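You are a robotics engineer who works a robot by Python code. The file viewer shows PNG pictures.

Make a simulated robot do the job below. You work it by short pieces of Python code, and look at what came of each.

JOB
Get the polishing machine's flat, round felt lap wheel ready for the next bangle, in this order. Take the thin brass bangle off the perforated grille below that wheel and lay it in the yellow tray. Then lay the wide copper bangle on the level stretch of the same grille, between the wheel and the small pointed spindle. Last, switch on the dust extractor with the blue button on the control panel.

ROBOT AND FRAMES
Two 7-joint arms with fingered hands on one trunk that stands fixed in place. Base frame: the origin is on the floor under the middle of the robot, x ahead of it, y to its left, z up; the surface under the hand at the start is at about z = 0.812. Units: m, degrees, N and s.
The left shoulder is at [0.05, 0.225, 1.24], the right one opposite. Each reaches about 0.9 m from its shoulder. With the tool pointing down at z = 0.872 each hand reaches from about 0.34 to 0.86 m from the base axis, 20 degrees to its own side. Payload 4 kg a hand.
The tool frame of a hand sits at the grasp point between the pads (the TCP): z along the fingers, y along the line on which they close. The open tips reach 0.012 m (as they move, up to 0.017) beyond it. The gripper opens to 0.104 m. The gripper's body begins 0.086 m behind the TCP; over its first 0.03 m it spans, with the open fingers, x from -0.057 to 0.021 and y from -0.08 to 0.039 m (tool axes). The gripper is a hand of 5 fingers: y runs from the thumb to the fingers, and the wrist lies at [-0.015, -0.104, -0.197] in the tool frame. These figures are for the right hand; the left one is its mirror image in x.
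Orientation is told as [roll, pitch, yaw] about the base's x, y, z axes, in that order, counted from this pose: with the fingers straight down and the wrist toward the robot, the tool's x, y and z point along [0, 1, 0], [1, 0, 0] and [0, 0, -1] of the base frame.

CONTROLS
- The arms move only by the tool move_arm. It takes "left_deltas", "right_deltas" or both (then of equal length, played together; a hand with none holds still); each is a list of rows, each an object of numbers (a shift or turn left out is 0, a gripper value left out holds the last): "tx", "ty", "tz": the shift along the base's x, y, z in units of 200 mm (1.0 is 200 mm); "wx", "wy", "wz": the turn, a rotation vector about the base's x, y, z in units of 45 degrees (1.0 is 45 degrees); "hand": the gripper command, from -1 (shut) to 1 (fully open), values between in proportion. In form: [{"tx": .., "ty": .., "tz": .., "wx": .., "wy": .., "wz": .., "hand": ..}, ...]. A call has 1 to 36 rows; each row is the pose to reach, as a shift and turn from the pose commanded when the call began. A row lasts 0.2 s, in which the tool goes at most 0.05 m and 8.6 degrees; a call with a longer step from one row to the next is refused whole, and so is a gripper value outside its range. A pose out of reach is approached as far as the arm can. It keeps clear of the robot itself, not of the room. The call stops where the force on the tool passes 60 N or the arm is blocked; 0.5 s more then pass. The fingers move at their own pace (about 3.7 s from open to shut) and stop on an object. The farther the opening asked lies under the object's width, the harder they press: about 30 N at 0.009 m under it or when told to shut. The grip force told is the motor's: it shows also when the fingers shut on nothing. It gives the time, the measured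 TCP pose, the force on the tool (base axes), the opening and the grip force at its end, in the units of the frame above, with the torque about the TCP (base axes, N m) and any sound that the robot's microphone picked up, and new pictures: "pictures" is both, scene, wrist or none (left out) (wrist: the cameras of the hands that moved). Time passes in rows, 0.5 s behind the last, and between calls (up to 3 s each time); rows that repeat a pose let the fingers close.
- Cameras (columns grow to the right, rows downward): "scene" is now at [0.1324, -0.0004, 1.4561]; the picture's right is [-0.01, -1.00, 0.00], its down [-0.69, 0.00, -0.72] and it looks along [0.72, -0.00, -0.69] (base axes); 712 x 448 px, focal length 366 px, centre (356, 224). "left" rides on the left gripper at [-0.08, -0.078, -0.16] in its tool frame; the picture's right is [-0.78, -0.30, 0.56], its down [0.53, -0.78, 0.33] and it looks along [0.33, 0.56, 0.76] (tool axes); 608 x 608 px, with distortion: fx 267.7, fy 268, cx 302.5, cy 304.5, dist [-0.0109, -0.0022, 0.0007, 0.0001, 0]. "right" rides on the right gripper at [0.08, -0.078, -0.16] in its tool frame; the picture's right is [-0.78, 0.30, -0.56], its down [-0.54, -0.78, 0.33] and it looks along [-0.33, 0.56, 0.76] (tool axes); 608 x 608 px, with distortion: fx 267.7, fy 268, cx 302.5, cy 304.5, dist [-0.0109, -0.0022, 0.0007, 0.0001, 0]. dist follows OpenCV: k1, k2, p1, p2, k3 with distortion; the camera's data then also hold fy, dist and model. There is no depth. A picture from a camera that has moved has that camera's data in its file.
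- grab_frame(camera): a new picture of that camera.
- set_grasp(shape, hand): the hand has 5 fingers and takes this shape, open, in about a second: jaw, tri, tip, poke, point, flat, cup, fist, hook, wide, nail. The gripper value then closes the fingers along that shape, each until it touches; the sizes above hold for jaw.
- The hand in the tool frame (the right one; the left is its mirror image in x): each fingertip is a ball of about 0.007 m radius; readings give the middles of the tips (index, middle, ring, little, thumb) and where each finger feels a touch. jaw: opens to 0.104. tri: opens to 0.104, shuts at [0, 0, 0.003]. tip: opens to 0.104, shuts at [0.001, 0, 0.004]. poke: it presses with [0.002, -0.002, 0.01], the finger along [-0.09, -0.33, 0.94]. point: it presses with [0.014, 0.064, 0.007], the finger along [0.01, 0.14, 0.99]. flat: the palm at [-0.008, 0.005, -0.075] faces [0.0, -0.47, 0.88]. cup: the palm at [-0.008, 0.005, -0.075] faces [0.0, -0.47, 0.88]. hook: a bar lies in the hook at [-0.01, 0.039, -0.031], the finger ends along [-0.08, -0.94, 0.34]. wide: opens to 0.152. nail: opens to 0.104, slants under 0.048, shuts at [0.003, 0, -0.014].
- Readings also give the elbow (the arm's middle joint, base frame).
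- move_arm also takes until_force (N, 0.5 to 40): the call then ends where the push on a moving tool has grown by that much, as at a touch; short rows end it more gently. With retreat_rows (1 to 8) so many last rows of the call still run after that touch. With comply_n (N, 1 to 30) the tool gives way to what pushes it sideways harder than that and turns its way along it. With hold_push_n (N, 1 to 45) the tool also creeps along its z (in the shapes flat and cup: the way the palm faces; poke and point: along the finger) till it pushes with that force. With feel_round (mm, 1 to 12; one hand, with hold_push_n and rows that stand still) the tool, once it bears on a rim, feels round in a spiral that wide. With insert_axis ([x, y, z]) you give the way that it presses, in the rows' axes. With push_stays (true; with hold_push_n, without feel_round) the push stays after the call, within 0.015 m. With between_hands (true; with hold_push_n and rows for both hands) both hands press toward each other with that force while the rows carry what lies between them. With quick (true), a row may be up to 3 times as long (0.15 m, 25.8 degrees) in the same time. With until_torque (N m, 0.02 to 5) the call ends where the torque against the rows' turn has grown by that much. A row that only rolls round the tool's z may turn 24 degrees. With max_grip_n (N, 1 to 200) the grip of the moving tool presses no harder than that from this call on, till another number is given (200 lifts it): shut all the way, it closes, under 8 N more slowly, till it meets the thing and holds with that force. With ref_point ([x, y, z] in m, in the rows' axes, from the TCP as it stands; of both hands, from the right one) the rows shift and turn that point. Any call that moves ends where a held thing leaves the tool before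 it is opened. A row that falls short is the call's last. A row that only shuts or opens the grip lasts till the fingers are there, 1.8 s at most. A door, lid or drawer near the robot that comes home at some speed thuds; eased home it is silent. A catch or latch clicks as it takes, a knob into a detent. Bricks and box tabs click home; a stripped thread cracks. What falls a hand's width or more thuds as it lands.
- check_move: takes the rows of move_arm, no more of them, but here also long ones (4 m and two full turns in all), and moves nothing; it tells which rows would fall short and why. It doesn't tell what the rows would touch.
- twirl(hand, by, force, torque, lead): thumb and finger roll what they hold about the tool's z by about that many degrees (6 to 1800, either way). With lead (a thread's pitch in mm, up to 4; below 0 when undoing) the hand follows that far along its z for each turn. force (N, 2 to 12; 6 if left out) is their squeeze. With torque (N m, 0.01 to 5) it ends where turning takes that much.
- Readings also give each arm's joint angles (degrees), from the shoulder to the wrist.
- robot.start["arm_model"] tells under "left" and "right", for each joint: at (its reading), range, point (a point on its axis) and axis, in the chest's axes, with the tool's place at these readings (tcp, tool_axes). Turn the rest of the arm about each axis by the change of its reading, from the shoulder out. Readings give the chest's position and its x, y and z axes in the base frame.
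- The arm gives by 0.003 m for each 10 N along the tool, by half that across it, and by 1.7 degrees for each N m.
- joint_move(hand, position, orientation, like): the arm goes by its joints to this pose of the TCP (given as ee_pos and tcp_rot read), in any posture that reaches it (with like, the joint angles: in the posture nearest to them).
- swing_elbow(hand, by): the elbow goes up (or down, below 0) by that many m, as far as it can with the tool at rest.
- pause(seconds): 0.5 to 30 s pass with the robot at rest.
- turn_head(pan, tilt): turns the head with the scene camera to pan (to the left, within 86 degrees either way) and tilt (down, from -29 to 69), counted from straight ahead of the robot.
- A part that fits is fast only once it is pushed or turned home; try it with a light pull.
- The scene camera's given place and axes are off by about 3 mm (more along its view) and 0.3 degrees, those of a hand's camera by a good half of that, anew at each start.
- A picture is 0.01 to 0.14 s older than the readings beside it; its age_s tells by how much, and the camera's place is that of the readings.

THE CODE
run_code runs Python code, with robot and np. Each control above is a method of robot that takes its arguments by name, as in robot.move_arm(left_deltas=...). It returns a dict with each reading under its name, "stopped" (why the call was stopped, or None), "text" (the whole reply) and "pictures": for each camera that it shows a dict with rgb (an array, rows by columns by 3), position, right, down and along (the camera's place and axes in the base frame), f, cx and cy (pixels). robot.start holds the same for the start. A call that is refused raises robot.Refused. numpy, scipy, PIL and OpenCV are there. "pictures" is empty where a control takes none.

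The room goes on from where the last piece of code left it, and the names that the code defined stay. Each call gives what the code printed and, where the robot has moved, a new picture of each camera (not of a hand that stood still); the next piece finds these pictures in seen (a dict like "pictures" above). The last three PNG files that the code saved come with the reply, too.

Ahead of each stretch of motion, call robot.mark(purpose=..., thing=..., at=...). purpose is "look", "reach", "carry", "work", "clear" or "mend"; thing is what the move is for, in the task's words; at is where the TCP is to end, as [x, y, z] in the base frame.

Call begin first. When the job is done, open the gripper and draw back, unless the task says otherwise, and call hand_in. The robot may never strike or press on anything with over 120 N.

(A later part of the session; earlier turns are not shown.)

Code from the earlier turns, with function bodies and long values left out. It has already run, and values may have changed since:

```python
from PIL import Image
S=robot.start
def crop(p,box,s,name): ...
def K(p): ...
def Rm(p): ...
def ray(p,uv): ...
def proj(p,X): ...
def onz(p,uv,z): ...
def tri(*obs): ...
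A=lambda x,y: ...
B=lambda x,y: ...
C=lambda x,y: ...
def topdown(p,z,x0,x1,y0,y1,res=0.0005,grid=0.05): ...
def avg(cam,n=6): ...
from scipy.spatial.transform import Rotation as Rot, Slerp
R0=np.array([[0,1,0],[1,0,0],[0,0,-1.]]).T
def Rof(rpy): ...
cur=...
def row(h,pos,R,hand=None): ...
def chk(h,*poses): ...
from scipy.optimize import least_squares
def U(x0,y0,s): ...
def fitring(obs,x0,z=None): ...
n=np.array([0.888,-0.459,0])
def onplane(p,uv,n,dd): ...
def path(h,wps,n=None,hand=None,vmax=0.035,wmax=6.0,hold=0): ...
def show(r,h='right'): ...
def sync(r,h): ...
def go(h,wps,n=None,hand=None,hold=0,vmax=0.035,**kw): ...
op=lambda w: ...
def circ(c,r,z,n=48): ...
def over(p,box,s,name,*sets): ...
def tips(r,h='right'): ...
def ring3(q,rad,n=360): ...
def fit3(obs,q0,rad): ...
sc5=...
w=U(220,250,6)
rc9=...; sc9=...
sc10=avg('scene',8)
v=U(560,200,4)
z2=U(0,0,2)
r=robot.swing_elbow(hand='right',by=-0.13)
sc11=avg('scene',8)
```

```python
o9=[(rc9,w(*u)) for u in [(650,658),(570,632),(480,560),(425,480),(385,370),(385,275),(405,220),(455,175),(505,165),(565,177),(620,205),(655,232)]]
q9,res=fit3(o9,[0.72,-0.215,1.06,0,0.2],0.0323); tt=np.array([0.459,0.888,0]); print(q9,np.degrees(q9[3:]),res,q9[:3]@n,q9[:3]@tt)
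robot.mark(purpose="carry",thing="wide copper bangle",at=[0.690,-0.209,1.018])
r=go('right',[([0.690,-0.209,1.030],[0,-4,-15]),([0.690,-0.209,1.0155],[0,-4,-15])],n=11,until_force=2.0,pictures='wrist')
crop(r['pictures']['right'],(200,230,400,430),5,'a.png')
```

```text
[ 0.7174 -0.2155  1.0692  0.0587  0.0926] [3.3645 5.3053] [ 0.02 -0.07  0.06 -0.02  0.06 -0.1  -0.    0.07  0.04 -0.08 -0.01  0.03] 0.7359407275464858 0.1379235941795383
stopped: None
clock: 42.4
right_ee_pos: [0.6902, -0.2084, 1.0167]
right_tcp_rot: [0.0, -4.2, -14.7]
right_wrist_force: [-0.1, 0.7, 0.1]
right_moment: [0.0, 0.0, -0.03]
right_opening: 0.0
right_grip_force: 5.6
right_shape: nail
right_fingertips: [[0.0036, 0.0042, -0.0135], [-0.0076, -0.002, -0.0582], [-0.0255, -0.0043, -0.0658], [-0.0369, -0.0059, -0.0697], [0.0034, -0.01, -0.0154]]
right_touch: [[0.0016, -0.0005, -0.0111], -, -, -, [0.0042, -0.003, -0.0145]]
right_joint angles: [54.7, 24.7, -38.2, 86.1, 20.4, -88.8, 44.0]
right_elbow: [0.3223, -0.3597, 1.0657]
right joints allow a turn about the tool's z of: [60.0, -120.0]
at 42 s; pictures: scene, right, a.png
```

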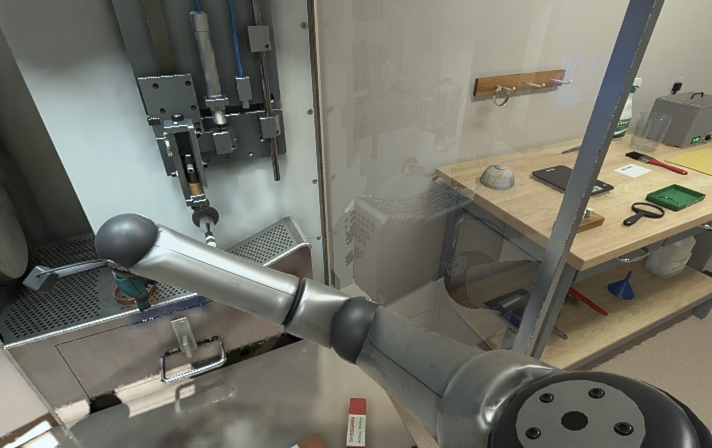

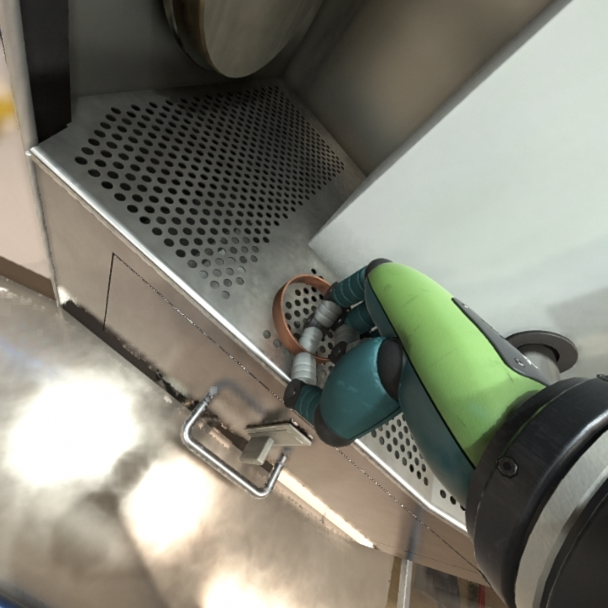

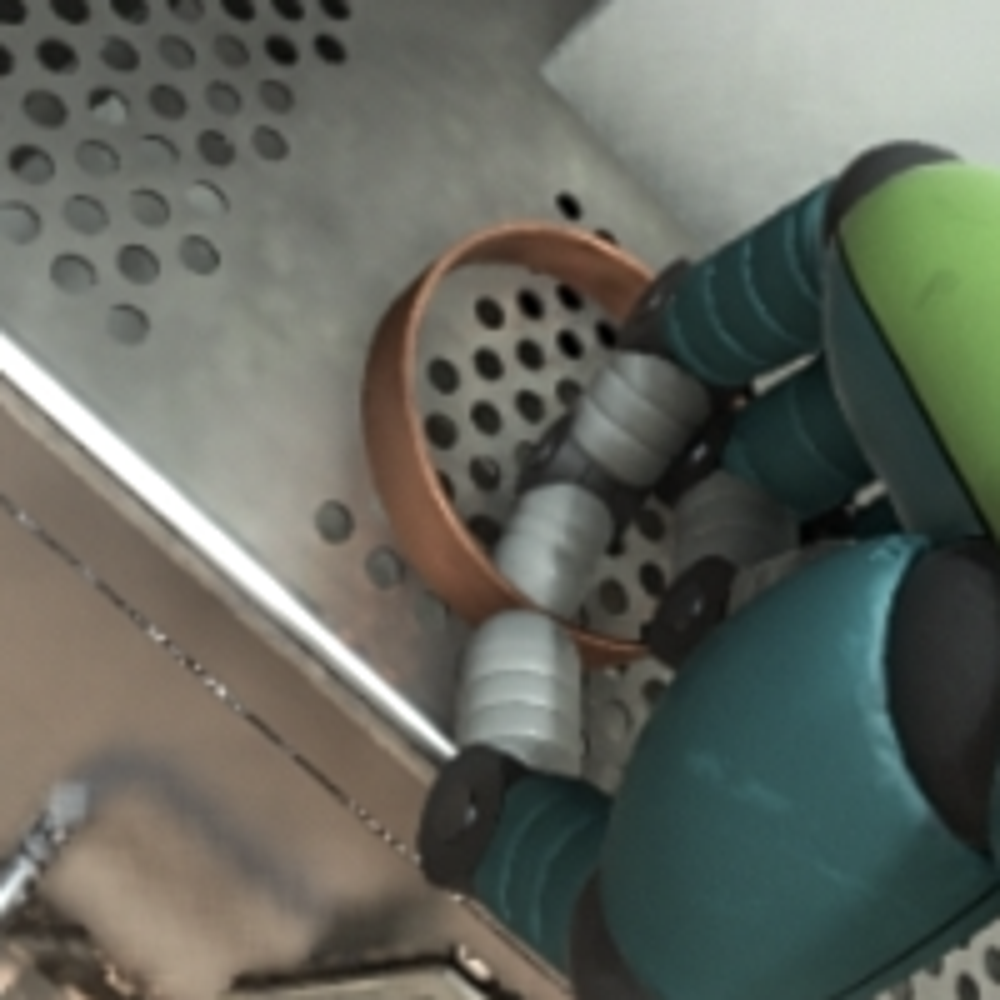

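```python
robot.mark(purpose="clear",thing="wide copper bangle",at=[0.675,-0.2,1.07])
rows,end=path('right',[([0.690,-0.209,1.045],[0,-4,-15]),([0.675,-0.2,1.07],[0,-4,-13])],n=6,hand=op(0.016))
r=robot.move_arm(right_deltas=[{'hand':op(0.016)}]*2+rows); cur['right']=end; show(r)
rc12=avg('right',4); sc12=avg('scene',6)
crop(rc12,(200,230,400,430),4,'a.png')
H=np.array([0.598,-0.594,0])
for ang in (22.1,23.2):
    nd=np.array([np.sin(np.radians(ang)),np.cos(np.radians(ang)),0])
    for u in [(1257,2),(1310,2),(1328,2),(1033,690),(1058,690),(1066,690)]:
        X=onplane(sc11,z2(*u),nd,nd@H); print(ang,X,np.linalg.norm((X-H)[:2]))
print(sc11['position'])
```

```text
stopped: None
clock: 45.2
right_ee_pos: [0.6756, -0.1991, 1.0715]
right_tcp_rot: [0.0, -4.3, -12.8]
right_wrist_force: [-0.2, 0.3, 0.5]
right_moment: [-0.01, -0.01, -0.04]
right_opening: 0.0155
right_grip_force: 0.0
right_shape: nail
right_fingertips: [[0.0031, 0.0152, -0.0137], [-0.0067, -0.0048, -0.0466], [-0.0251, -0.0067, -0.0546], [-0.0363, -0.0078, -0.0621], [0.0023, -0.016, -0.015]]
right_joint angles: [58.5, 24.6, -36.5, 90.3, 23.0, -95.5, 42.2]
right_elbow: [0.3313, -0.3624, 1.0866]
right joints allow a turn about the tool's z of: [40.0, -130.0]
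22.1 [ 0.1373 -0.4069  1.4708] 0.49720910793892154
22.1 [ 0.1225 -0.4009  1.4709] 0.5131763640239551
22.1 [ 0.1178 -0.399   1.471 ] 0.5182525589182171
22.1 [ 0.1338 -0.4055  1.1356] 0.5009670513225232
22.1 [ 0.1219 -0.4007  1.149 ] 0.5138689286237734
22.1 [ 0.1183 -0.3992  1.1531] 0.5177841834560647
23.2 [ 0.1363 -0.3961  1.4709] 0.5023416508530975
23.2 [ 0.1219 -0.39    1.471 ] 0.5179377728028758
23.2 [ 0.1174 -0.388   1.4711] 0.5228892267674845
23.2 [ 0.1329 -0.3947  1.1466] 0.5060151503255234
23.2 [ 0.1213 -0.3897  1.1598] 0.518613510232323
23.2 [ 0.1178 -0.3882  1.1638] 0.5224324972747977
[ 0.105  -0.0708  1.4736]
at 45 s; pictures: scene, right, a.png
```

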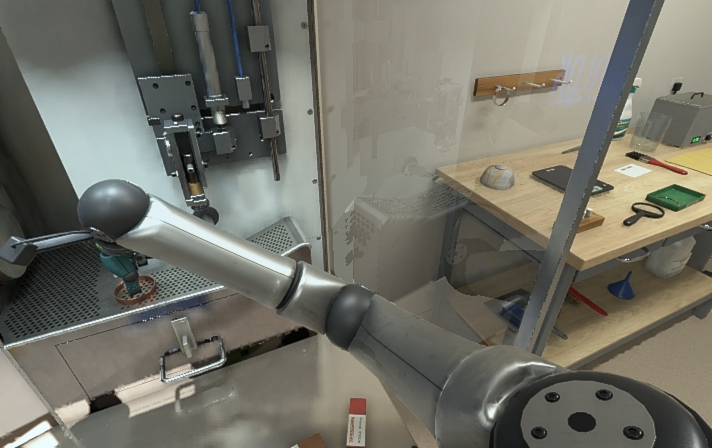

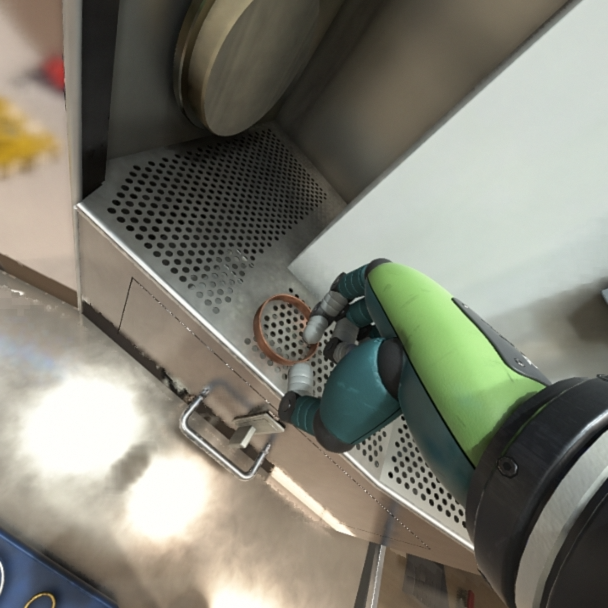

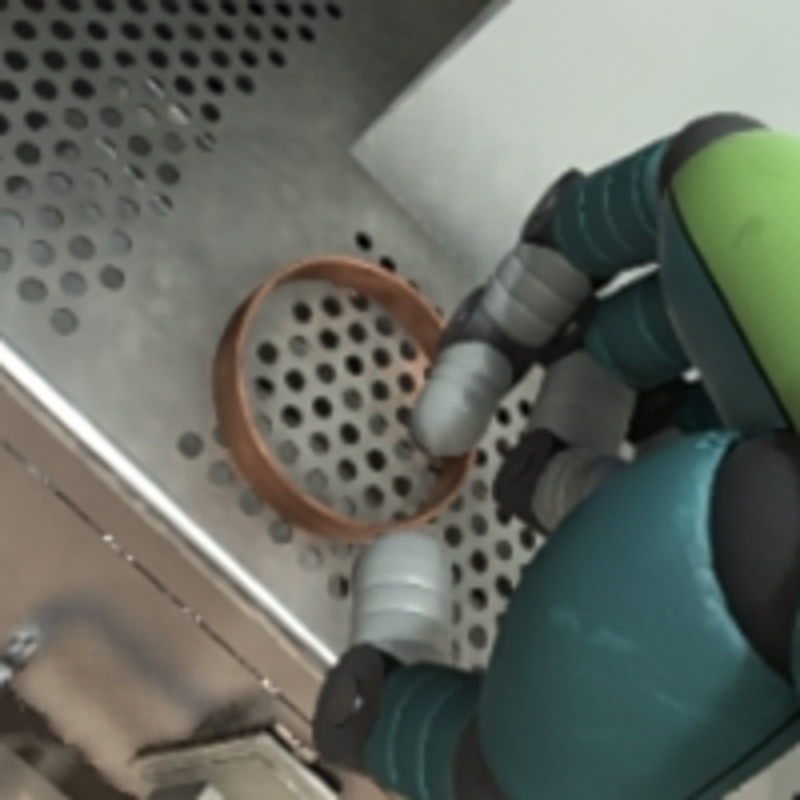

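```python
robot.mark(purpose="look",thing="side guard that the forearm touched",at=r['right_ee_pos'])
rh=robot.turn_head(pan=-54,tilt=-10)
sc13=avg('scene',8)
crop(sc13,(0,0,712,448),2,'b.png')
```

```text
at 47 s; pictures: scene, b.png
```

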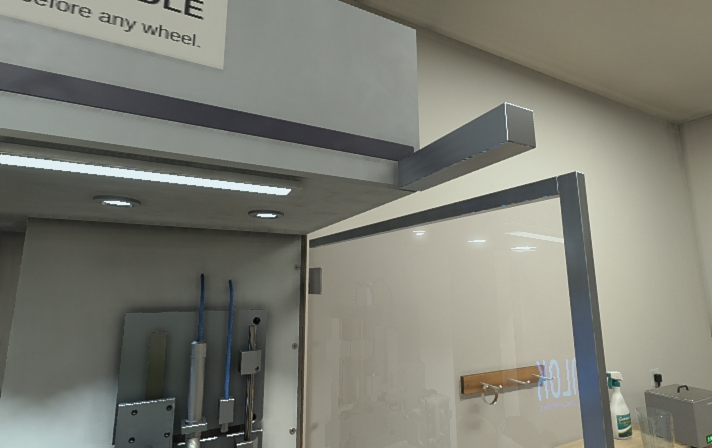

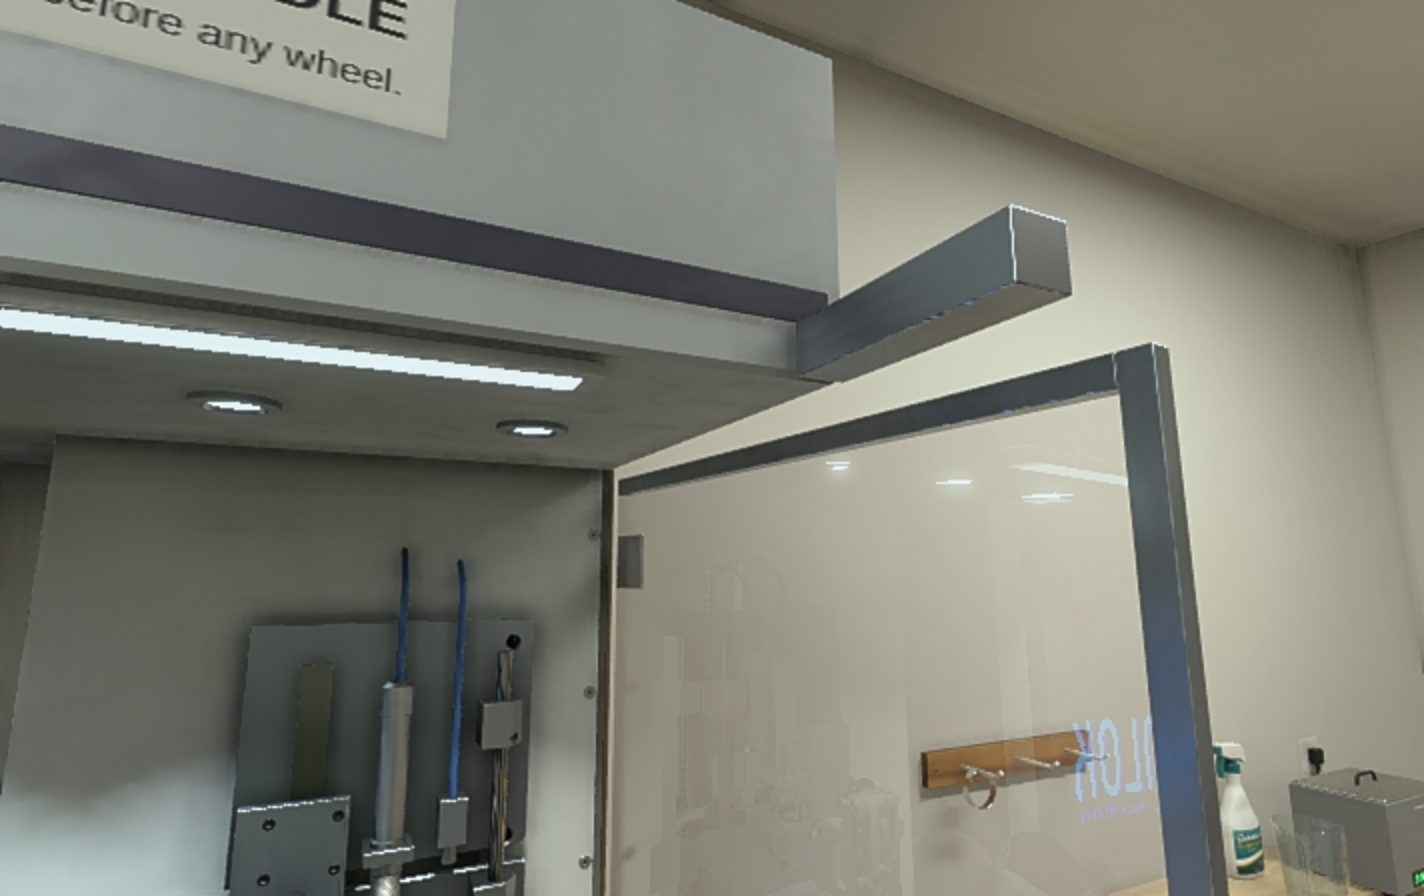

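```python
# door direction from its level top edge, and the beam (closed line)
def hdir(p,u1,u2):
    nn=np.cross(ray(p,u1)[1],ray(p,u2)[1]); d_=np.cross(nn,[0,0,1]); d_/=np.linalg.norm(d_); return np.degrees(np.arctan(d_[1]/d_[0]))
print('top edge',hdir(sc13,z2(620,481),z2(1150,344)),'beam',hdir(sc13,z2(615,468),z2(1071,294)))
nd=np.array([np.sin(np.radians(22.4)),np.cos(np.radians(22.4)),0])
for u in [(620,481),(1150,344),(1116,352),(1168,348),(1203,890),(1163,890),(1225,890)]: print(onplane(sc13,z2(*u),nd,nd@H))
for u in [(615,468),(835,381),(1071,294)]: X=onplane(sc13,z2(*u),tt,tt@H-0.008); print('roof',X,X@n)
AM=S['arm_model']; CH=np.array(S['chest position'])
def fk(h,qd):
    M=AM[h]; R=np.eye(3); t=np.zeros(3); pts=[]
    for i in range(7):
        p=np.array(M['point'][i]); pts.append(R@p+t+CH)
        ax=np.array(M['axis'][i]); Ri=Rot.from_rotvec(ax/np.linalg.norm(ax)*np.radians(qd[i]-M['at'][i])).as_matrix()
        t=R@(p-Ri@p)+t; R=R@Ri
    return R@np.array(M['tcp'])+t+CH,R@np.array(M['tool_axes']).T,np.array(pts)
qr=np.array(r['right_joint angles']); ql=np.array(r['left_joint angles'])
print(fk('right',qr)[0],fk('right',qr)[2][3])
def ik(h,p,R,q0,wq=2e-5):
    rg=np.array(AM[h]['range'])
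    def res(q):
        a_,b_,_=fk(h,q); return np.r_[a_-p,0.2*Rot.from_matrix(b_@R.T).as_rotvec(),wq*(q-q0)]
    s=least_squares(res,np.clip(q0,rg[:,0]+4,rg[:,1]-4),bounds=(rg[:,0]+3,rg[:,1]-3)); return s.x,np.linalg.norm(s.fun[:6])
def dframe(ang):
    a_=np.radians(ang); u=np.array([np.cos(a_),-np.sin(a_),0]); m_=np.array([np.sin(a_),np.cos(a_),0]); return u,m_,H-0.515*u
def hookpose(h,ang,du,dm,z,turn=0):
    u,m_,E=dframe(ang); Rz=Rot.from_euler('z',turn,degrees=True); a_=Rz.apply(-m_); p_=Rz.apply(u)
    R=np.stack([[0,0,1.],0.6*a_-0.8*p_,0.8*a_+0.6*p_],1)
    bar=E+u*(0.008+du)+m_*(dm-0.005)+[0,0,z]
    return bar-R@np.array([-0.01 if h=='right' else 0.01,0.039,-0.031]),R
rng=np.random.default_rng(0)
for h,z,q0 in (('left',1.07,ql),('right',1.48,qr)):
    p,R=hookpose(h,22.4,0,0,z); print(h,p,Rot.from_matrix(R@R0.T).as_euler('xyz',degrees=True),q0)
    for i in range(8):
        qq,er=ik(h,p,R,q0+(rng.normal(0,60,7) if i else 0))
        if er<0.002: print(qq.round(),fk(h,qq)[2][3],fk(h,qq)[2][5])
```

```text
top edge -22.213327167457667 beam -26.875878740023808
[ 0.5906 -0.5909  1.632 ]
[ 0.1232 -0.3983  1.6315]
[ 0.1359 -0.4035  1.6319]
[ 0.1171 -0.3958  1.6281]
[ 0.1248 -0.399   1.4307]
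[ 0.1379 -0.4043  1.426 ]
[ 0.1181 -0.3962  1.4331]
roof [ 0.62   -0.6144  1.6502] 0.8325818842539949
roof [ 0.2821 -0.4397  1.6507] 0.45236061471204325
roof [ 0.1455 -0.3691  1.6483] 0.29859979112795365
[ 0.6763 -0.2013  1.07  ] [ 0.3346 -0.3604  1.084 ]
left [ 0.1729 -0.4257  1.06  ] [  90.        0.     -165.5301] [  78.2   52.1  -44.8  111.7   63.5 -104.    47.9]
[  62.  -17. -100.   94.   -6.   -1.  -21.] [0.3389 0.1015 1.0822] [ 0.2248 -0.2086  1.075 ]
[  64.  -18. -102.   94.  -64.   -2.   39.] [0.3427 0.0997 1.0907] [ 0.2247 -0.2086  1.0751]
[  62.  -17. -100.   94.    1.   -1.  -28.] [0.3387 0.1016 1.0817] [ 0.2247 -0.2086  1.0751]
[  62.  -17. -100.   94.   25.   -1.  -52.] [0.3379 0.1019 1.0799] [ 0.2248 -0.2086  1.075 ]
[  73.  -20. -108.   94.  -80.  -12.   64.] [0.3576 0.0868 1.1406] [ 0.2246 -0.2086  1.0751]
right [ 0.1729 -0.4257  1.49  ] [  90.        0.     -165.5301] [ 58.5  24.6 -36.5  90.3  23.  -95.5  42.2]
[  86.   31.  -21.  136. -101. -112.   47.] [ 0.3547 -0.4     1.2389] [ 0.2247 -0.2086  1.475 ]
[  86.   31.  -21.  136. -101. -112.   47.] [ 0.3547 -0.4     1.2388] [ 0.2248 -0.2086  1.475 ]
[  86.   31.  -21.  136. -101. -112.   47.] [ 0.3547 -0.4     1.2389] [ 0.2247 -0.2086  1.475 ]
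[  84.   26.  -18.  136. -102. -107.   48.] [ 0.3675 -0.375   1.2276] [ 0.2247 -0.2086  1.475 ]
[  80.  -20.    6.  136.   58.   61. -114.] [ 0.3786 -0.1078  1.2003] [ 0.2249 -0.2086  1.4751]
at 47 s; pictures: none, as the robot has not moved
```

```python
rpyof=lambda R:Rot.from_matrix(R@R0.T).as_euler('xyz',degrees=True)
rotof=lambda R:Rot.from_matrix(R@R0.T)
qpark=np.array([82,16,-30,104,25,-100,38.])
for s_ in np.linspace(0,1,6):
    p,R,pts=fk('right',qr+(qpark-qr)*s_); print(p,'n',round(p@n,3),'t',round(p@tt,3),rpyof(R).round(),'elbow',pts[3],round((pts[3]-H)@tt,3),'wrist',pts[5])
u_,m_,E_=dframe(22.4)
Z=1.06
for turn in (-15,-8,0,10):
  for du,dm in ((-0.045,0.075),(-0.045,-0.01),(0,0)):
    p,R=hookpose('left',22.4,du,dm,Z,turn); qq,er=ik('left',p,R,np.array([66,-15,-100,94,0,-10,-25.]))
    print(turn,du,dm,p,qq.round(),round(er,4),fk('left',qq)[2][5])
  ps=[hookpose('left',22.4,du,dm,Z,turn) for du,dm in ((-0.045,0.075),(-0.045,-0.01),(0,0))]+[hookpose('left',27.6,0,0,Z,turn)]
  qq,_=ik('left',*ps[0],np.array([66,-15,-100,94,0,-10,-25.]))
  mids=[fk('left',ql+(qq-ql)*s_)[:2] for s_ in (0.25,0.5,0.75)]
  print(robot.check_move(left_deltas=[row('left',p,rotof(R)) for p,R in mids+ps])['text'])
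print([m[0] for m in mids])
```

```text
[ 0.6763 -0.2013  1.07  ] n 0.693 t 0.132 [ -0.  -4. -13.] elbow [ 0.3346 -0.3604  1.084 ] 0.087 wrist [ 0.557  -0.1894  1.2589]
[ 0.679 -0.177  1.138] n 0.684 t 0.155 [  2. -10. -10.] elbow [ 0.3498 -0.351   1.1063] 0.102 wrist [ 0.5397 -0.1763  1.3131]
[ 0.6735 -0.1543  1.2052] n 0.669 t 0.172 [  4. -16.  -7.] elbow [ 0.363  -0.3415  1.1302] 0.116 wrist [ 0.5162 -0.1648  1.3639]
[ 0.6599 -0.1332  1.2704] n 0.647 t 0.185 [  6. -22.  -4.] elbow [ 0.374  -0.3319  1.1554] 0.13 wrist [ 0.4871 -0.1548  1.4108]
[ 0.6389 -0.1139  1.3327] n 0.62 t 0.192 [  6. -29.  -1.] elbow [ 0.3827 -0.3222  1.1818] 0.143 wrist [ 0.4531 -0.1464  1.4529]
[ 0.611  -0.0963  1.3912] n 0.587 t 0.195 [  7. -35.   2.] elbow [ 0.389  -0.3124  1.2091] 0.154 wrist [ 0.4149 -0.1395  1.4897]
-15 -0.045 0.075 [ 0.153  -0.3503  1.05  ] [  69.   -8. -104.  100.    0.   16.  -24.] 0.0 [ 0.2594 -0.1541  1.065 ]
-15 -0.045 -0.01 [ 0.1206 -0.4289  1.05  ] [ 55. -20. -97.  87. -43.  20.  11.] 0.0002 [ 0.227  -0.2325  1.0649]
-15 0 0 [ 0.1661 -0.4368  1.05  ] [ 58. -20. -95.  81. -32.  26.   2.] 0.0001 [ 0.2723 -0.2404  1.065 ]
left hand would fall short: row 3, 4, 5, 6, 7 (row 3: the arm would meet the other arm; short by 0.17 m and 35.0 degrees; no clear posture reaches the last pose from here; it does with the tool turned by [0.0, 0.0, 15.0] degrees about the base axes)
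left fingertips at the last pose, as now bent (base frame): [[0.124, -0.396, 1.044], [0.123, -0.397, 1.061], [0.122, -0.393, 1.078], [0.127, -0.374, 1.093], [0.24, -0.407, 1.05]]
-8 -0.045 0.075 [ 0.1566 -0.3453  1.05  ] [  65.   -6. -103.  106.   -1.    6.  -26.] 0.0 [ 0.2382 -0.1376  1.065 ]
-8 -0.045 -0.01 [ 0.1242 -0.4239  1.05  ] [  62.  -20. -104.   93.   -0.    5.  -26.] 0.0 [ 0.2058 -0.2162  1.065 ]
-8 0 0 [ 0.1696 -0.4318  1.05  ] [  65.  -19. -102.   87.    1.   12.  -24.] 0.0 [ 0.2512 -0.2241  1.065 ]
left hand would fall short: row 3, 4, 5, 6, 7 (row 3: the arm would meet the other arm; short by 0.108 m and 22.0 degrees; no clear posture reaches the last pose from here; it does with the tool turned by [0.0, 0.0, 15.0] degrees about the base axes)
left fingertips at the last pose, as now bent (base frame): [[0.128, -0.399, 1.044], [0.127, -0.4, 1.061], [0.126, -0.396, 1.078], [0.128, -0.377, 1.093], [0.245, -0.395, 1.05]]
0 -0.045 0.075 [ 0.1598 -0.3392  1.05  ] [  60.   -4. -102.  111.   -4.   -6.  -28.] 0.0 [ 0.2118 -0.1222  1.065 ]
0 -0.045 -0.01 [ 0.1274 -0.4178  1.05  ] [  57.  -18. -103.   98.   -4.   -7.  -28.] 0.0 [ 0.1794 -0.2008  1.065 ]
0 0 0 [ 0.1729 -0.4257  1.05  ] [  61.  -17. -101.   93.   -2.   -0.  -27.] 0.0 [ 0.2248 -0.2087  1.065 ]
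left hand would fall short: row 3, 4, 5, 6, 7 (row 3: the arm would meet the other arm; short by 0.052 m and 11.0 degrees; another posture of the arm reaches the last pose)
left fingertips at the last pose, as now bent (base frame): [[0.133, -0.401, 1.044], [0.132, -0.402, 1.061], [0.13, -0.398, 1.078], [0.13, -0.379, 1.093], [0.248, -0.381, 1.05]]
10 -0.045 0.075 [ 0.1627 -0.331   1.05  ] [  53.   -3. -101.  116.  -10.  -19.  -28.] 0.0 [ 0.1761 -0.1082  1.065 ]
10 -0.045 -0.01 [ 0.1303 -0.4096  1.05  ] [  50.  -17. -102.  103.  -11.  -21.  -28.] 0.0 [ 0.1437 -0.1868  1.065 ]
10 0 0 [ 0.1757 -0.4175  1.05  ] [ 53. -16. -99.  98.  -8. -14. -28.] 0.0 [ 0.1891 -0.1947  1.065 ]
left hand would fall short: row 4, 5, 6, 7 (row 4: the arm would meet the other arm; short by 0.241 m and 47.0 degrees; another posture of the arm reaches the last pose)
left fingertips at the last pose, as now bent (base frame): [[0.139, -0.403, 1.044], [0.139, -0.404, 1.061], [0.136, -0.4, 1.078], [0.133, -0.381, 1.093], [0.249, -0.363, 1.05]]
[array([0.5868, 0.1166, 1.1136]), array([ 0.5494, -0.0644,  1.045 ]), array([ 0.403 , -0.2375,  1.0211])]
at 47 s; pictures: scene
```

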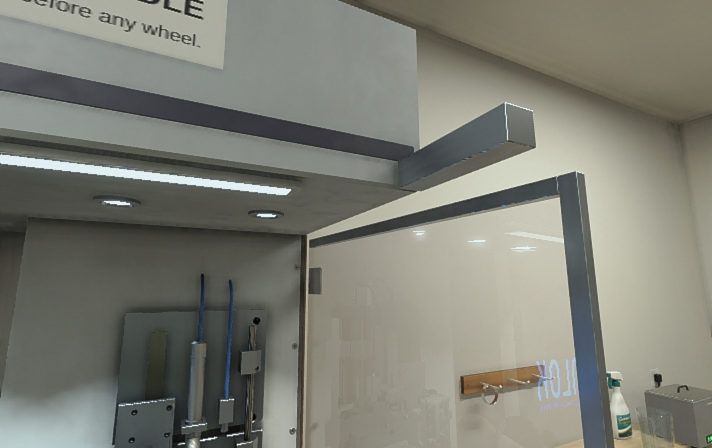

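```python
wps=[(lambda a_:(a_[0],rotof(a_[1])))(fk('right',qr+(qpark-qr)*s_)) for s_ in (0.33,0.66,1.0)]
rows,end=path('right',wps,n=14)
ck=robot.check_move(right_deltas=rows)['text']; print(ck)
if ck.startswith('every'):
    robot.mark(purpose="clear",thing="wide copper bangle",at=list(end[0]))
    r=go('right',wps,n=14)
    robot.mark(purpose="look",thing="side guard that the forearm touched",at=list(end[0]))
    robot.turn_head(pan=-42,tilt=58)
    sc14=avg('scene',8); crop(sc14,(0,0,712,448),2,'b.png')
```

```text
every row is in reach
right fingertips at the last pose, as now bent (base frame): [[0.615, -0.095, 1.412], [0.582, -0.111, 1.427], [0.577, -0.129, 1.43], [0.573, -0.141, 1.434], [0.59, -0.097, 1.395]]
stopped: None
clock: 49.9
right_ee_pos: [0.6111, -0.097, 1.3932]
right_tcp_rot: [6.6, -35.2, 2.0]
right_wrist_force: [-0.4, -0.5, 0.3]
right_moment: [-0.01, -0.01, -0.01]
right_opening: 0.0155
right_grip_force: 0.1
right_shape: nail
right_fingertips: [[0.0031, 0.0152, -0.0137], [-0.0067, -0.0048, -0.0466], [-0.0251, -0.0067, -0.0546], [-0.0363, -0.0078, -0.0621], [0.0023, -0.016, -0.015]]
right_joint angles: [82.2, 16.6, -30.3, 103.9, 25.8, -99.4, 38.1]
right_elbow: [0.3862, -0.3165, 1.2099]
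right joints allow a turn about the tool's z of: [30.0, -200.0]
at 52 s; pictures: scene, right, b.png
```

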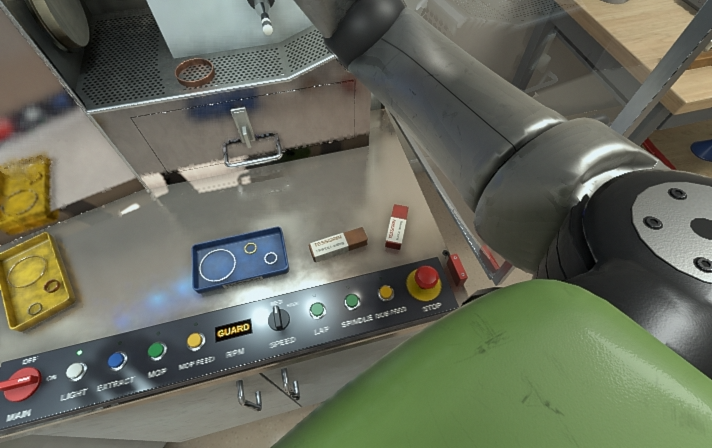

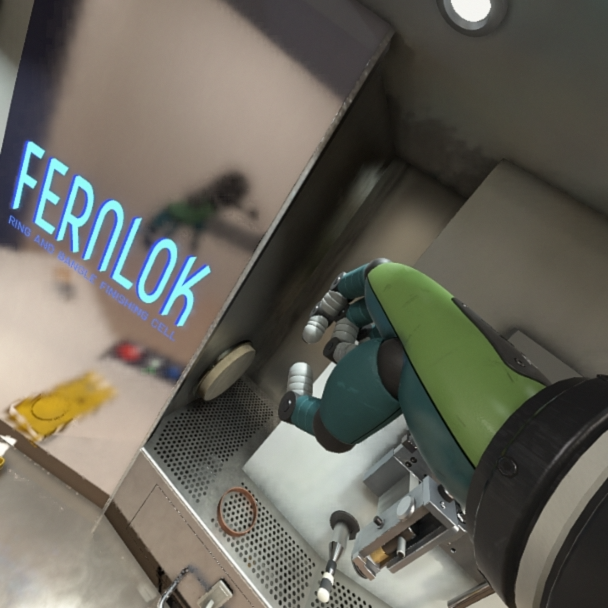

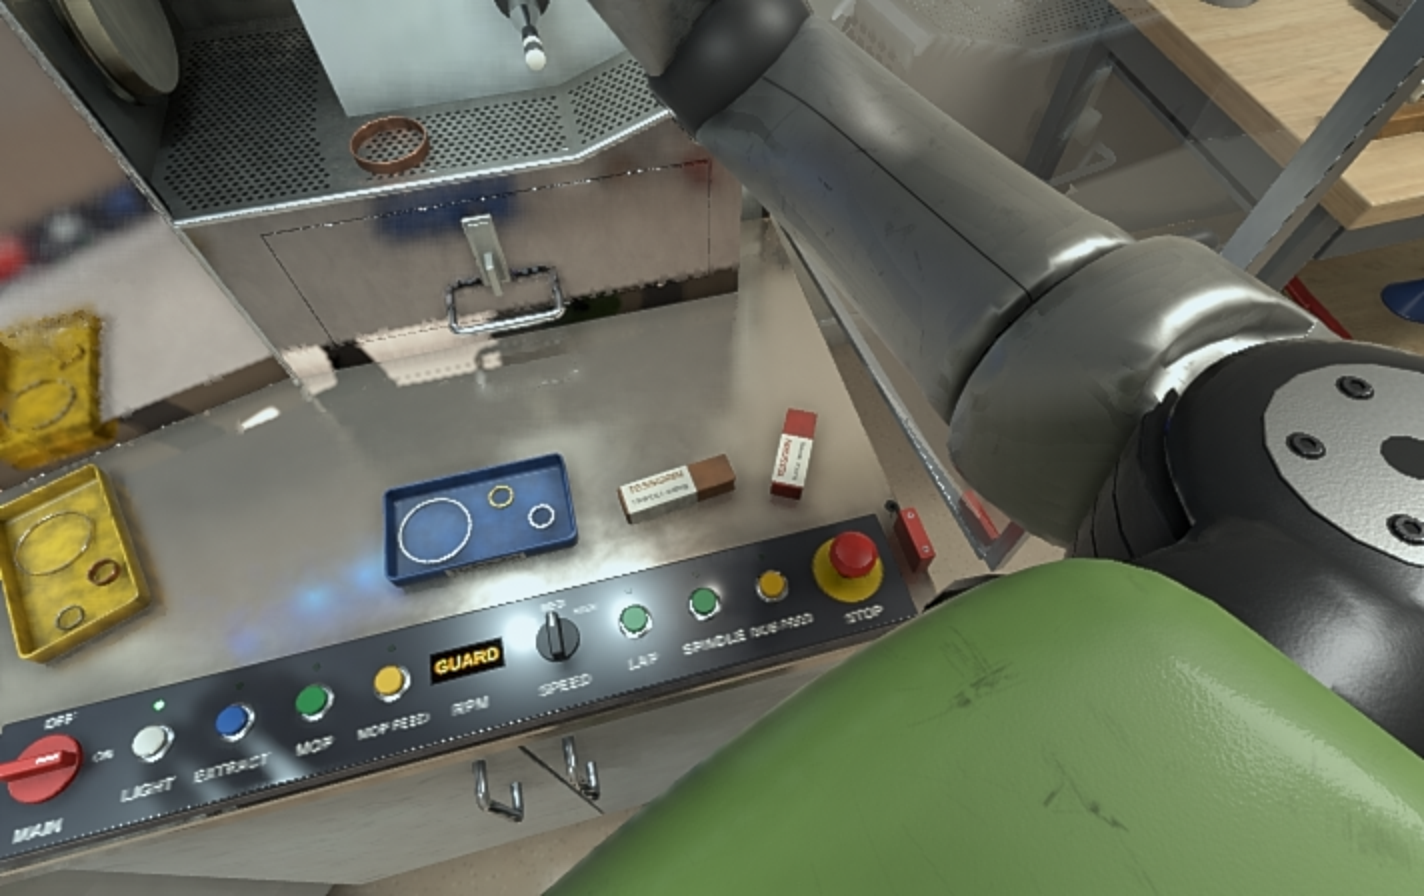

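```python
print('door corner',onz(sc14,z2(990,568),0.82),'stop',onz(sc14,z2(853,552),0.875),onz(sc14,z2(848,570),0.84))
crop(sc14,(400,200,560,320),7,'a.png')
robot.mark(purpose="mend",thing="side guard that the forearm pushed open",at=[0.157,-0.345,1.05])
r=robot.set_grasp(shape='hook',hand='left'); show(r,'left')
for Z in (1.06,1.04):
 for turn in (-10,-5):
  ps=[hookpose('left',22.4,du,dm,Z,turn) for du,dm in ((-0.045,0.075),(-0.045,-0.012),(0,-0.012))]+[hookpose('left',27.6,0,0.01,Z,turn)]
  qq,_=ik('left',*ps[0],np.array([66,-15,-100,94,0,-10,-25.]))
  mids=[fk('left',ql+(qq-ql)*s_)[:2] for s_ in (0.25,0.5,0.75)]
  print(Z,turn,robot.check_move(left_deltas=[row('left',p,rotof(R)) for p,R in mids+ps])['text'])
  for p,R in ps:
      W=p+np.array(r['left_fingertips'])@R.T-E_; print('  u',W@u_,'m',W@m_)
```

```text
door corner [ 0.1264 -0.4047  0.82  ] stop [ 0.209  -0.2996  0.875 ] [ 0.2071 -0.2996  0.84  ]
stopped: None
clock: 53.3
left_ee_pos: [0.5342, 0.2669, 1.2052]
left_tcp_rot: [0.0, 0.0, 3.6]
left_wrist_force: [0.1, -0.4, -0.3]
left_moment: [0.01, -0.03, -0.01]
left_opening: 0.0398
left_grip_force: 0.2
left_shape: hook
left_fingertips: [[-0.0083, 0.0338, -0.0169], [0.0111, 0.0386, -0.0105], [0.0287, 0.034, -0.0139], [0.0472, 0.0251, -0.027], [-0.0496, 0.0494, -0.0418]]
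left_joint angles: [78.2, 52.1, -44.8, 111.7, 63.5, -104.0, 47.9]
left_elbow: [0.2747, 0.4939, 1.2068]
1.06 -10 left hand would fall short: row 4, 5, 6, 7 (row 4: the arm would meet the other arm; short by 0.261 m and 54.0 degrees; another posture of the arm reaches the last pose)
left fingertips at the last pose, as now bent (base frame): [[0.155, -0.37, 1.042], [0.15, -0.376, 1.061], [0.155, -0.373, 1.078], [0.165, -0.36, 1.097], [0.141, -0.344, 1.0]]
  u [-0.026  -0.0274 -0.0248 -0.0228 -0.0512] m [0.0598 0.0519 0.057  0.0727 0.0749]
  u [-0.026  -0.0274 -0.0248 -0.0228 -0.0512] m [-0.0272 -0.0351 -0.03   -0.0143 -0.0121]
  u [ 0.019   0.0176  0.0202  0.0222 -0.0062] m [-0.0272 -0.0351 -0.03   -0.0143 -0.0121]
  u [ 0.0206  0.0185  0.0215  0.0249 -0.0031] m [0.0397 0.032  0.0369 0.0523 0.0571]
1.06 -5 every row is in reach
left fingertips at the last pose, as now bent (base frame): [[0.157, -0.37, 1.042], [0.152, -0.376, 1.061], [0.157, -0.373, 1.078], [0.165, -0.358, 1.097], [0.14, -0.345, 1.0]]
  u [-0.0251 -0.0258 -0.0237 -0.0231 -0.0515] m [0.0608 0.0528 0.0581 0.0739 0.0737]
  u [-0.0251 -0.0258 -0.0237 -0.0231 -0.0515] m [-0.0262 -0.0342 -0.0289 -0.0131 -0.0133]
  u [ 0.0199  0.0192  0.0213  0.0219 -0.0065] m [-0.0262 -0.0342 -0.0289 -0.0131 -0.0133]
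  u [ 0.0215  0.0201  0.0227  0.0248 -0.0036] m [0.0407 0.0328 0.0379 0.0536 0.0559]
1.04 -10 left hand would fall short: row 5, 6, 7 (row 5: the arm would meet the robot's body; short by 0.004 m and 0.0 degrees; another posture of the arm reaches the last pose)
left fingertips at the last pose, as now bent (base frame): [[0.155, -0.37, 1.022], [0.15, -0.376, 1.041], [0.155, -0.373, 1.058], [0.165, -0.36, 1.077], [0.141, -0.344, 0.98]]
  u [-0.026  -0.0274 -0.0248 -0.0228 -0.0512] m [0.0598 0.0519 0.057  0.0727 0.0749]
  u [-0.026  -0.0274 -0.0248 -0.0228 -0.0512] m [-0.0272 -0.0351 -0.03   -0.0143 -0.0121]
  u [ 0.019   0.0176  0.0202  0.0222 -0.0062] m [-0.0272 -0.0351 -0.03   -0.0143 -0.0121]
  u [ 0.0206  0.0185  0.0215  0.0249 -0.0031] m [0.0397 0.032  0.0369 0.0523 0.0571]
1.04 -5 left hand would fall short: row 6 (row 6: the arm would meet the robot's body; short by 0.022 m and 0.0 degrees; another posture of the arm reaches the last pose)
left fingertips at the last pose, as now bent (base frame): [[0.157, -0.37, 1.022], [0.152, -0.376, 1.041], [0.157, -0.373, 1.058], [0.165, -0.358, 1.077], [0.14, -0.345, 0.98]]
  u [-0.0251 -0.0258 -0.0237 -0.0231 -0.0515] m [0.0608 0.0528 0.0581 0.0739 0.0737]
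  u [-0.0251 -0.0258 -0.0237 -0.0231 -0.0515] m [-0.0262 -0.0342 -0.0289 -0.0131 -0.0133]
  u [ 0.0199  0.0192  0.0213  0.0219 -0.0065] m [-0.0262 -0.0342 -0.0289 -0.0131 -0.0133]
  u [ 0.0215  0.0201  0.0227  0.0248 -0.0036] m [0.0407 0.0328 0.0379 0.0536 0.0559]
at 53 s; pictures: scene, left, a.png
```

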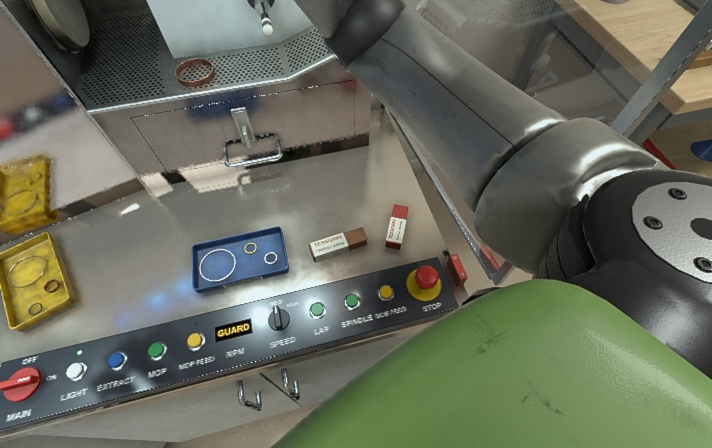

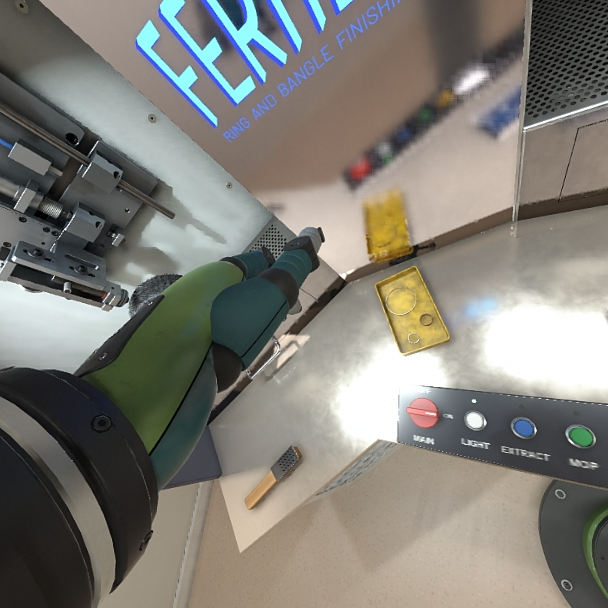

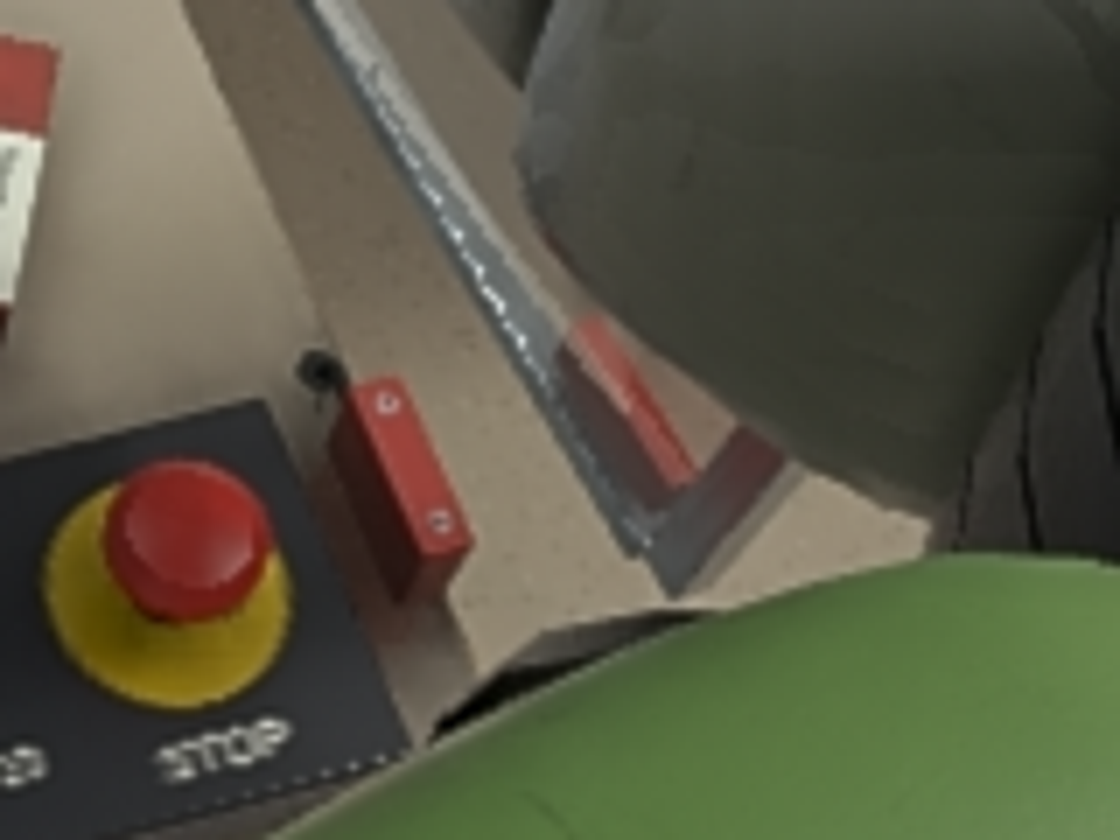

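```python
FT=np.array(r['left_fingertips'])
def hookpose2(ang,du,dm,z,turn=0,dip=0):
    u,mm,E=dframe(ang); Rz=Rot.from_rotvec(u*np.radians(dip))*Rot.from_euler('z',turn,degrees=True)
    a_=Rz.apply(-mm); p_=Rz.apply(u)
    R=np.stack([np.cross(a_,p_),0.6*a_-0.8*p_,0.8*a_+0.6*p_],1)
    bar=E+u*(0.008+du)+mm*(dm-0.005)+[0,0,z]
    return bar-R@np.array([0.01,0.039,-0.031]),R
def plan(Z,turn,dip):
    ps=[hookpose2(22.2,du,dm,Z,turn,dip) for du,dm in ((-0.03,0.08),(-0.04,0.05),(-0.04,-0.02),(0,-0.02))]+[hookpose2(27.6,0,0.0,Z,turn,dip),hookpose2(27.6,-0.04,-0.015,Z,turn,dip),hookpose2(27.6,-0.04,0.05,Z,turn,dip)]
    qq,_=ik('left',*ps[0],np.array([66,-15,-100,94,0,-10,-25.]))
    mids=[fk('left',ql+(qq-ql)*s_)[:2] for s_ in (0.2,0.4,0.6,0.8)]
    return [(p,rotof(R)) for p,R in mids+ps[:1]],ps
for Z in (1.05,1.07):
  for turn in (-8,-4,0):
    for dip in (0,10):
        wps,ps=plan(Z,turn,dip)
        rows,end=path('left',wps,n=30)
        print(Z,turn,dip,robot.check_move(left_deltas=rows+[row('left',p,rotof(R)) for p,R in ps[1:]])['text'].split('\n')[0])
```

```text
1.05 -8 0 left hand would fall short: row 32, 33, 34 (row 32: the arm would meet the robot's body; short by 0.012 m and 0.0 degrees; another posture of the arm reaches the last pose)
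1.05 -8 10 left hand would fall short: row 11, 12, 13, 14, 15, 16, 17, 18, 19, 20, 21, 22, 23, 24, 25, 26, 27, 32, 33 (row 11: the arm would meet the other arm; short by 0.096 m and 18.0 degrees; another posture of the arm reaches the last pose)
1.05 -4 0 left hand would fall short: row 32, 33 (row 32: the arm would meet the robot's body; short by 0.01 m and 0.0 degrees; another posture of the arm reaches the last pose)
1.05 -4 10 left hand would fall short: row 19, 20, 21, 22, 23, 24, 25, 26, 27, 28, 29, 30, 31, 32, 33, 34, 35, 36 (row 19: the arm would meet the other arm; short by 0.018 m and 4.0 degrees; another posture of the arm reaches the last pose)
1.05 0 0 left hand would fall short: row 32, 33 (row 32: the arm would meet the robot's body; short by 0.009 m and 0.0 degrees; another posture of the arm reaches the last pose)
1.05 0 10 left hand would fall short: row 20, 21, 22, 23, 24, 25, 26, 27, 28, 29, 30, 31, 32, 33, 34, 35, 36 (row 20: the arm would meet the other arm; short by 0.021 m and 4.0 degrees; another posture of the arm reaches the last pose)
1.07 -8 0 left hand would fall short: row 19, 20, 21, 22, 23, 24, 25, 26, 27, 28, 29, 30, 31, 32, 33, 34, 35, 36 (row 19: the arm would meet the other arm; short by 0.009 m and 2.0 degrees; another posture of the arm reaches the last pose)
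1.07 -8 10 left hand would fall short: row 10, 11, 12, 13, 14, 15, 16, 17, 18, 19, 20, 21, 22, 23, 24, 25, 26, 27, 32, 33 (row 10: the arm would meet the other arm; short by 0.029 m and 6.0 degrees; another posture of the arm reaches the last pose)
1.07 -4 0 left hand would fall short: row 32, 33 (row 32: the arm would meet the robot's body; short by 0.009 m and 0.0 degrees; another posture of the arm reaches the last pose)
1.07 -4 10 left hand would fall short: row 19, 20, 21, 22, 23, 24, 25, 26, 27, 28, 29, 30, 31, 32, 33, 34, 35, 36 (row 19: the arm would meet the other arm; short by 0.044 m and 8.0 degrees; another posture of the arm reaches the last pose)
1.07 0 0 left hand would fall short: row 32, 33 (row 32: the arm would meet the robot's body; short by 0.009 m and 0.0 degrees; another posture of the arm reaches the last pose)
1.07 0 10 left hand would fall short: row 19, 20, 21, 22, 23, 24, 25, 26, 27, 28, 29, 30, 31, 32, 33, 34, 35, 36 (row 19: the arm would meet the other arm; short by 0.019 m and 4.0 degrees; another posture of the arm reaches the last pose)
at 53 s; pictures: scene
```

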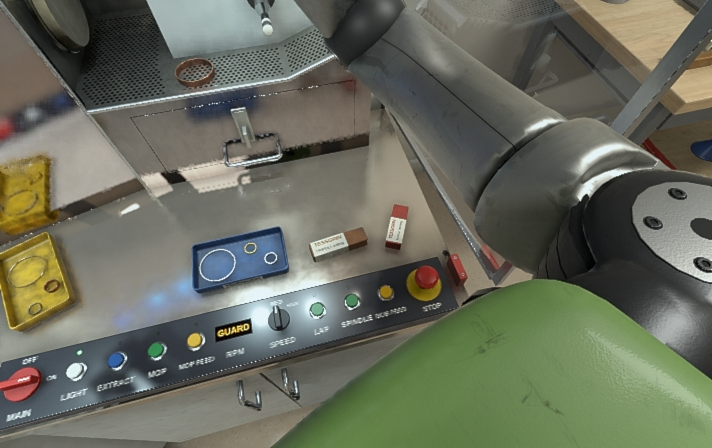

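```python
for Z in (1.05,1.075):
  for turn in (-2,4,9):
    for dip in (0,-8):
        wps,ps=plan(Z,turn,dip)
        rows,end=path('left',wps,n=30)
        W=ps[3][0]+FT@ps[3][1].T-dframe(22.2)[2]
        print(Z,turn,dip,(W@m_).round(3),robot.check_move(left_deltas=rows+[row('left',p,rotof(R)) for p,R in ps[1:]])['text'].split('\n')[0])
```

```text
1.05 -2 0 [-0.034 -0.042 -0.036 -0.02  -0.022] left hand would fall short: row 32, 33 (row 32: the arm would meet the robot's body; short by 0.009 m and 0.0 degrees; another posture of the arm reaches the last pose)
1.05 -2 -8 [-0.036 -0.041 -0.033 -0.015 -0.03 ] left hand would fall short: row 32, 33 (row 32: the arm would meet the robot's body; short by 0.016 m and 0.0 degrees; another posture of the arm reaches the last pose)
1.05 4 0 [-0.032 -0.04  -0.035 -0.019 -0.024] left hand would fall short: row 32, 33 (row 32: the arm would meet the robot's body; short by 0.01 m and 0.0 degrees; another posture of the arm reaches the last pose)
1.05 4 -8 [-0.035 -0.04  -0.032 -0.014 -0.032] left hand would fall short: row 32, 33 (row 32: the arm would meet the robot's body; short by 0.018 m and 0.0 degrees; another posture of the arm reaches the last pose)
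1.05 9 0 [-0.031 -0.039 -0.033 -0.018 -0.025] left hand would fall short: row 32, 33 (row 32: the arm would meet the robot's body; short by 0.012 m and 0.0 degrees; another posture of the arm reaches the last pose)
1.05 9 -8 [-0.033 -0.039 -0.031 -0.013 -0.033] left hand would fall short: row 32, 33 (row 32: the arm would meet the robot's body; short by 0.021 m and 0.0 degrees; another posture of the arm reaches the last pose)
1.075 -2 0 [-0.034 -0.042 -0.036 -0.02  -0.022] left hand would fall short: row 32, 33 (row 32: the arm would meet the robot's body; short by 0.009 m and 0.0 degrees; another posture of the arm reaches the last pose)
1.075 -2 -8 [-0.036 -0.041 -0.033 -0.015 -0.03 ] left hand would fall short: row 32, 33 (row 32: the arm would meet the robot's body; short by 0.015 m and 0.0 degrees; another posture of the arm reaches the last pose)
1.075 4 0 [-0.032 -0.04  -0.035 -0.019 -0.024] left hand would fall short: row 32, 33 (row 32: the arm would meet the robot's body; short by 0.012 m and 0.0 degrees; another posture of the arm reaches the last pose)
1.075 4 -8 [-0.035 -0.04  -0.032 -0.014 -0.032] left hand would fall short: row 32, 33 (row 32: the arm would meet the robot's body; short by 0.016 m and 0.0 degrees; another posture of the arm reaches the last pose)
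1.075 9 0 [-0.031 -0.039 -0.033 -0.018 -0.025] left hand would fall short: row 32, 33 (row 32: the arm would meet the robot's body; short by 0.012 m and 0.0 degrees; another posture of the arm reaches the last pose)
1.075 9 -8 [-0.033 -0.039 -0.031 -0.013 -0.033] left hand would fall short: row 32, 33 (row 32: the arm would meet the robot's body; short by 0.019 m and 0.0 degrees; another posture of the arm reaches the last pose)
at 53 s; pictures: scene
```

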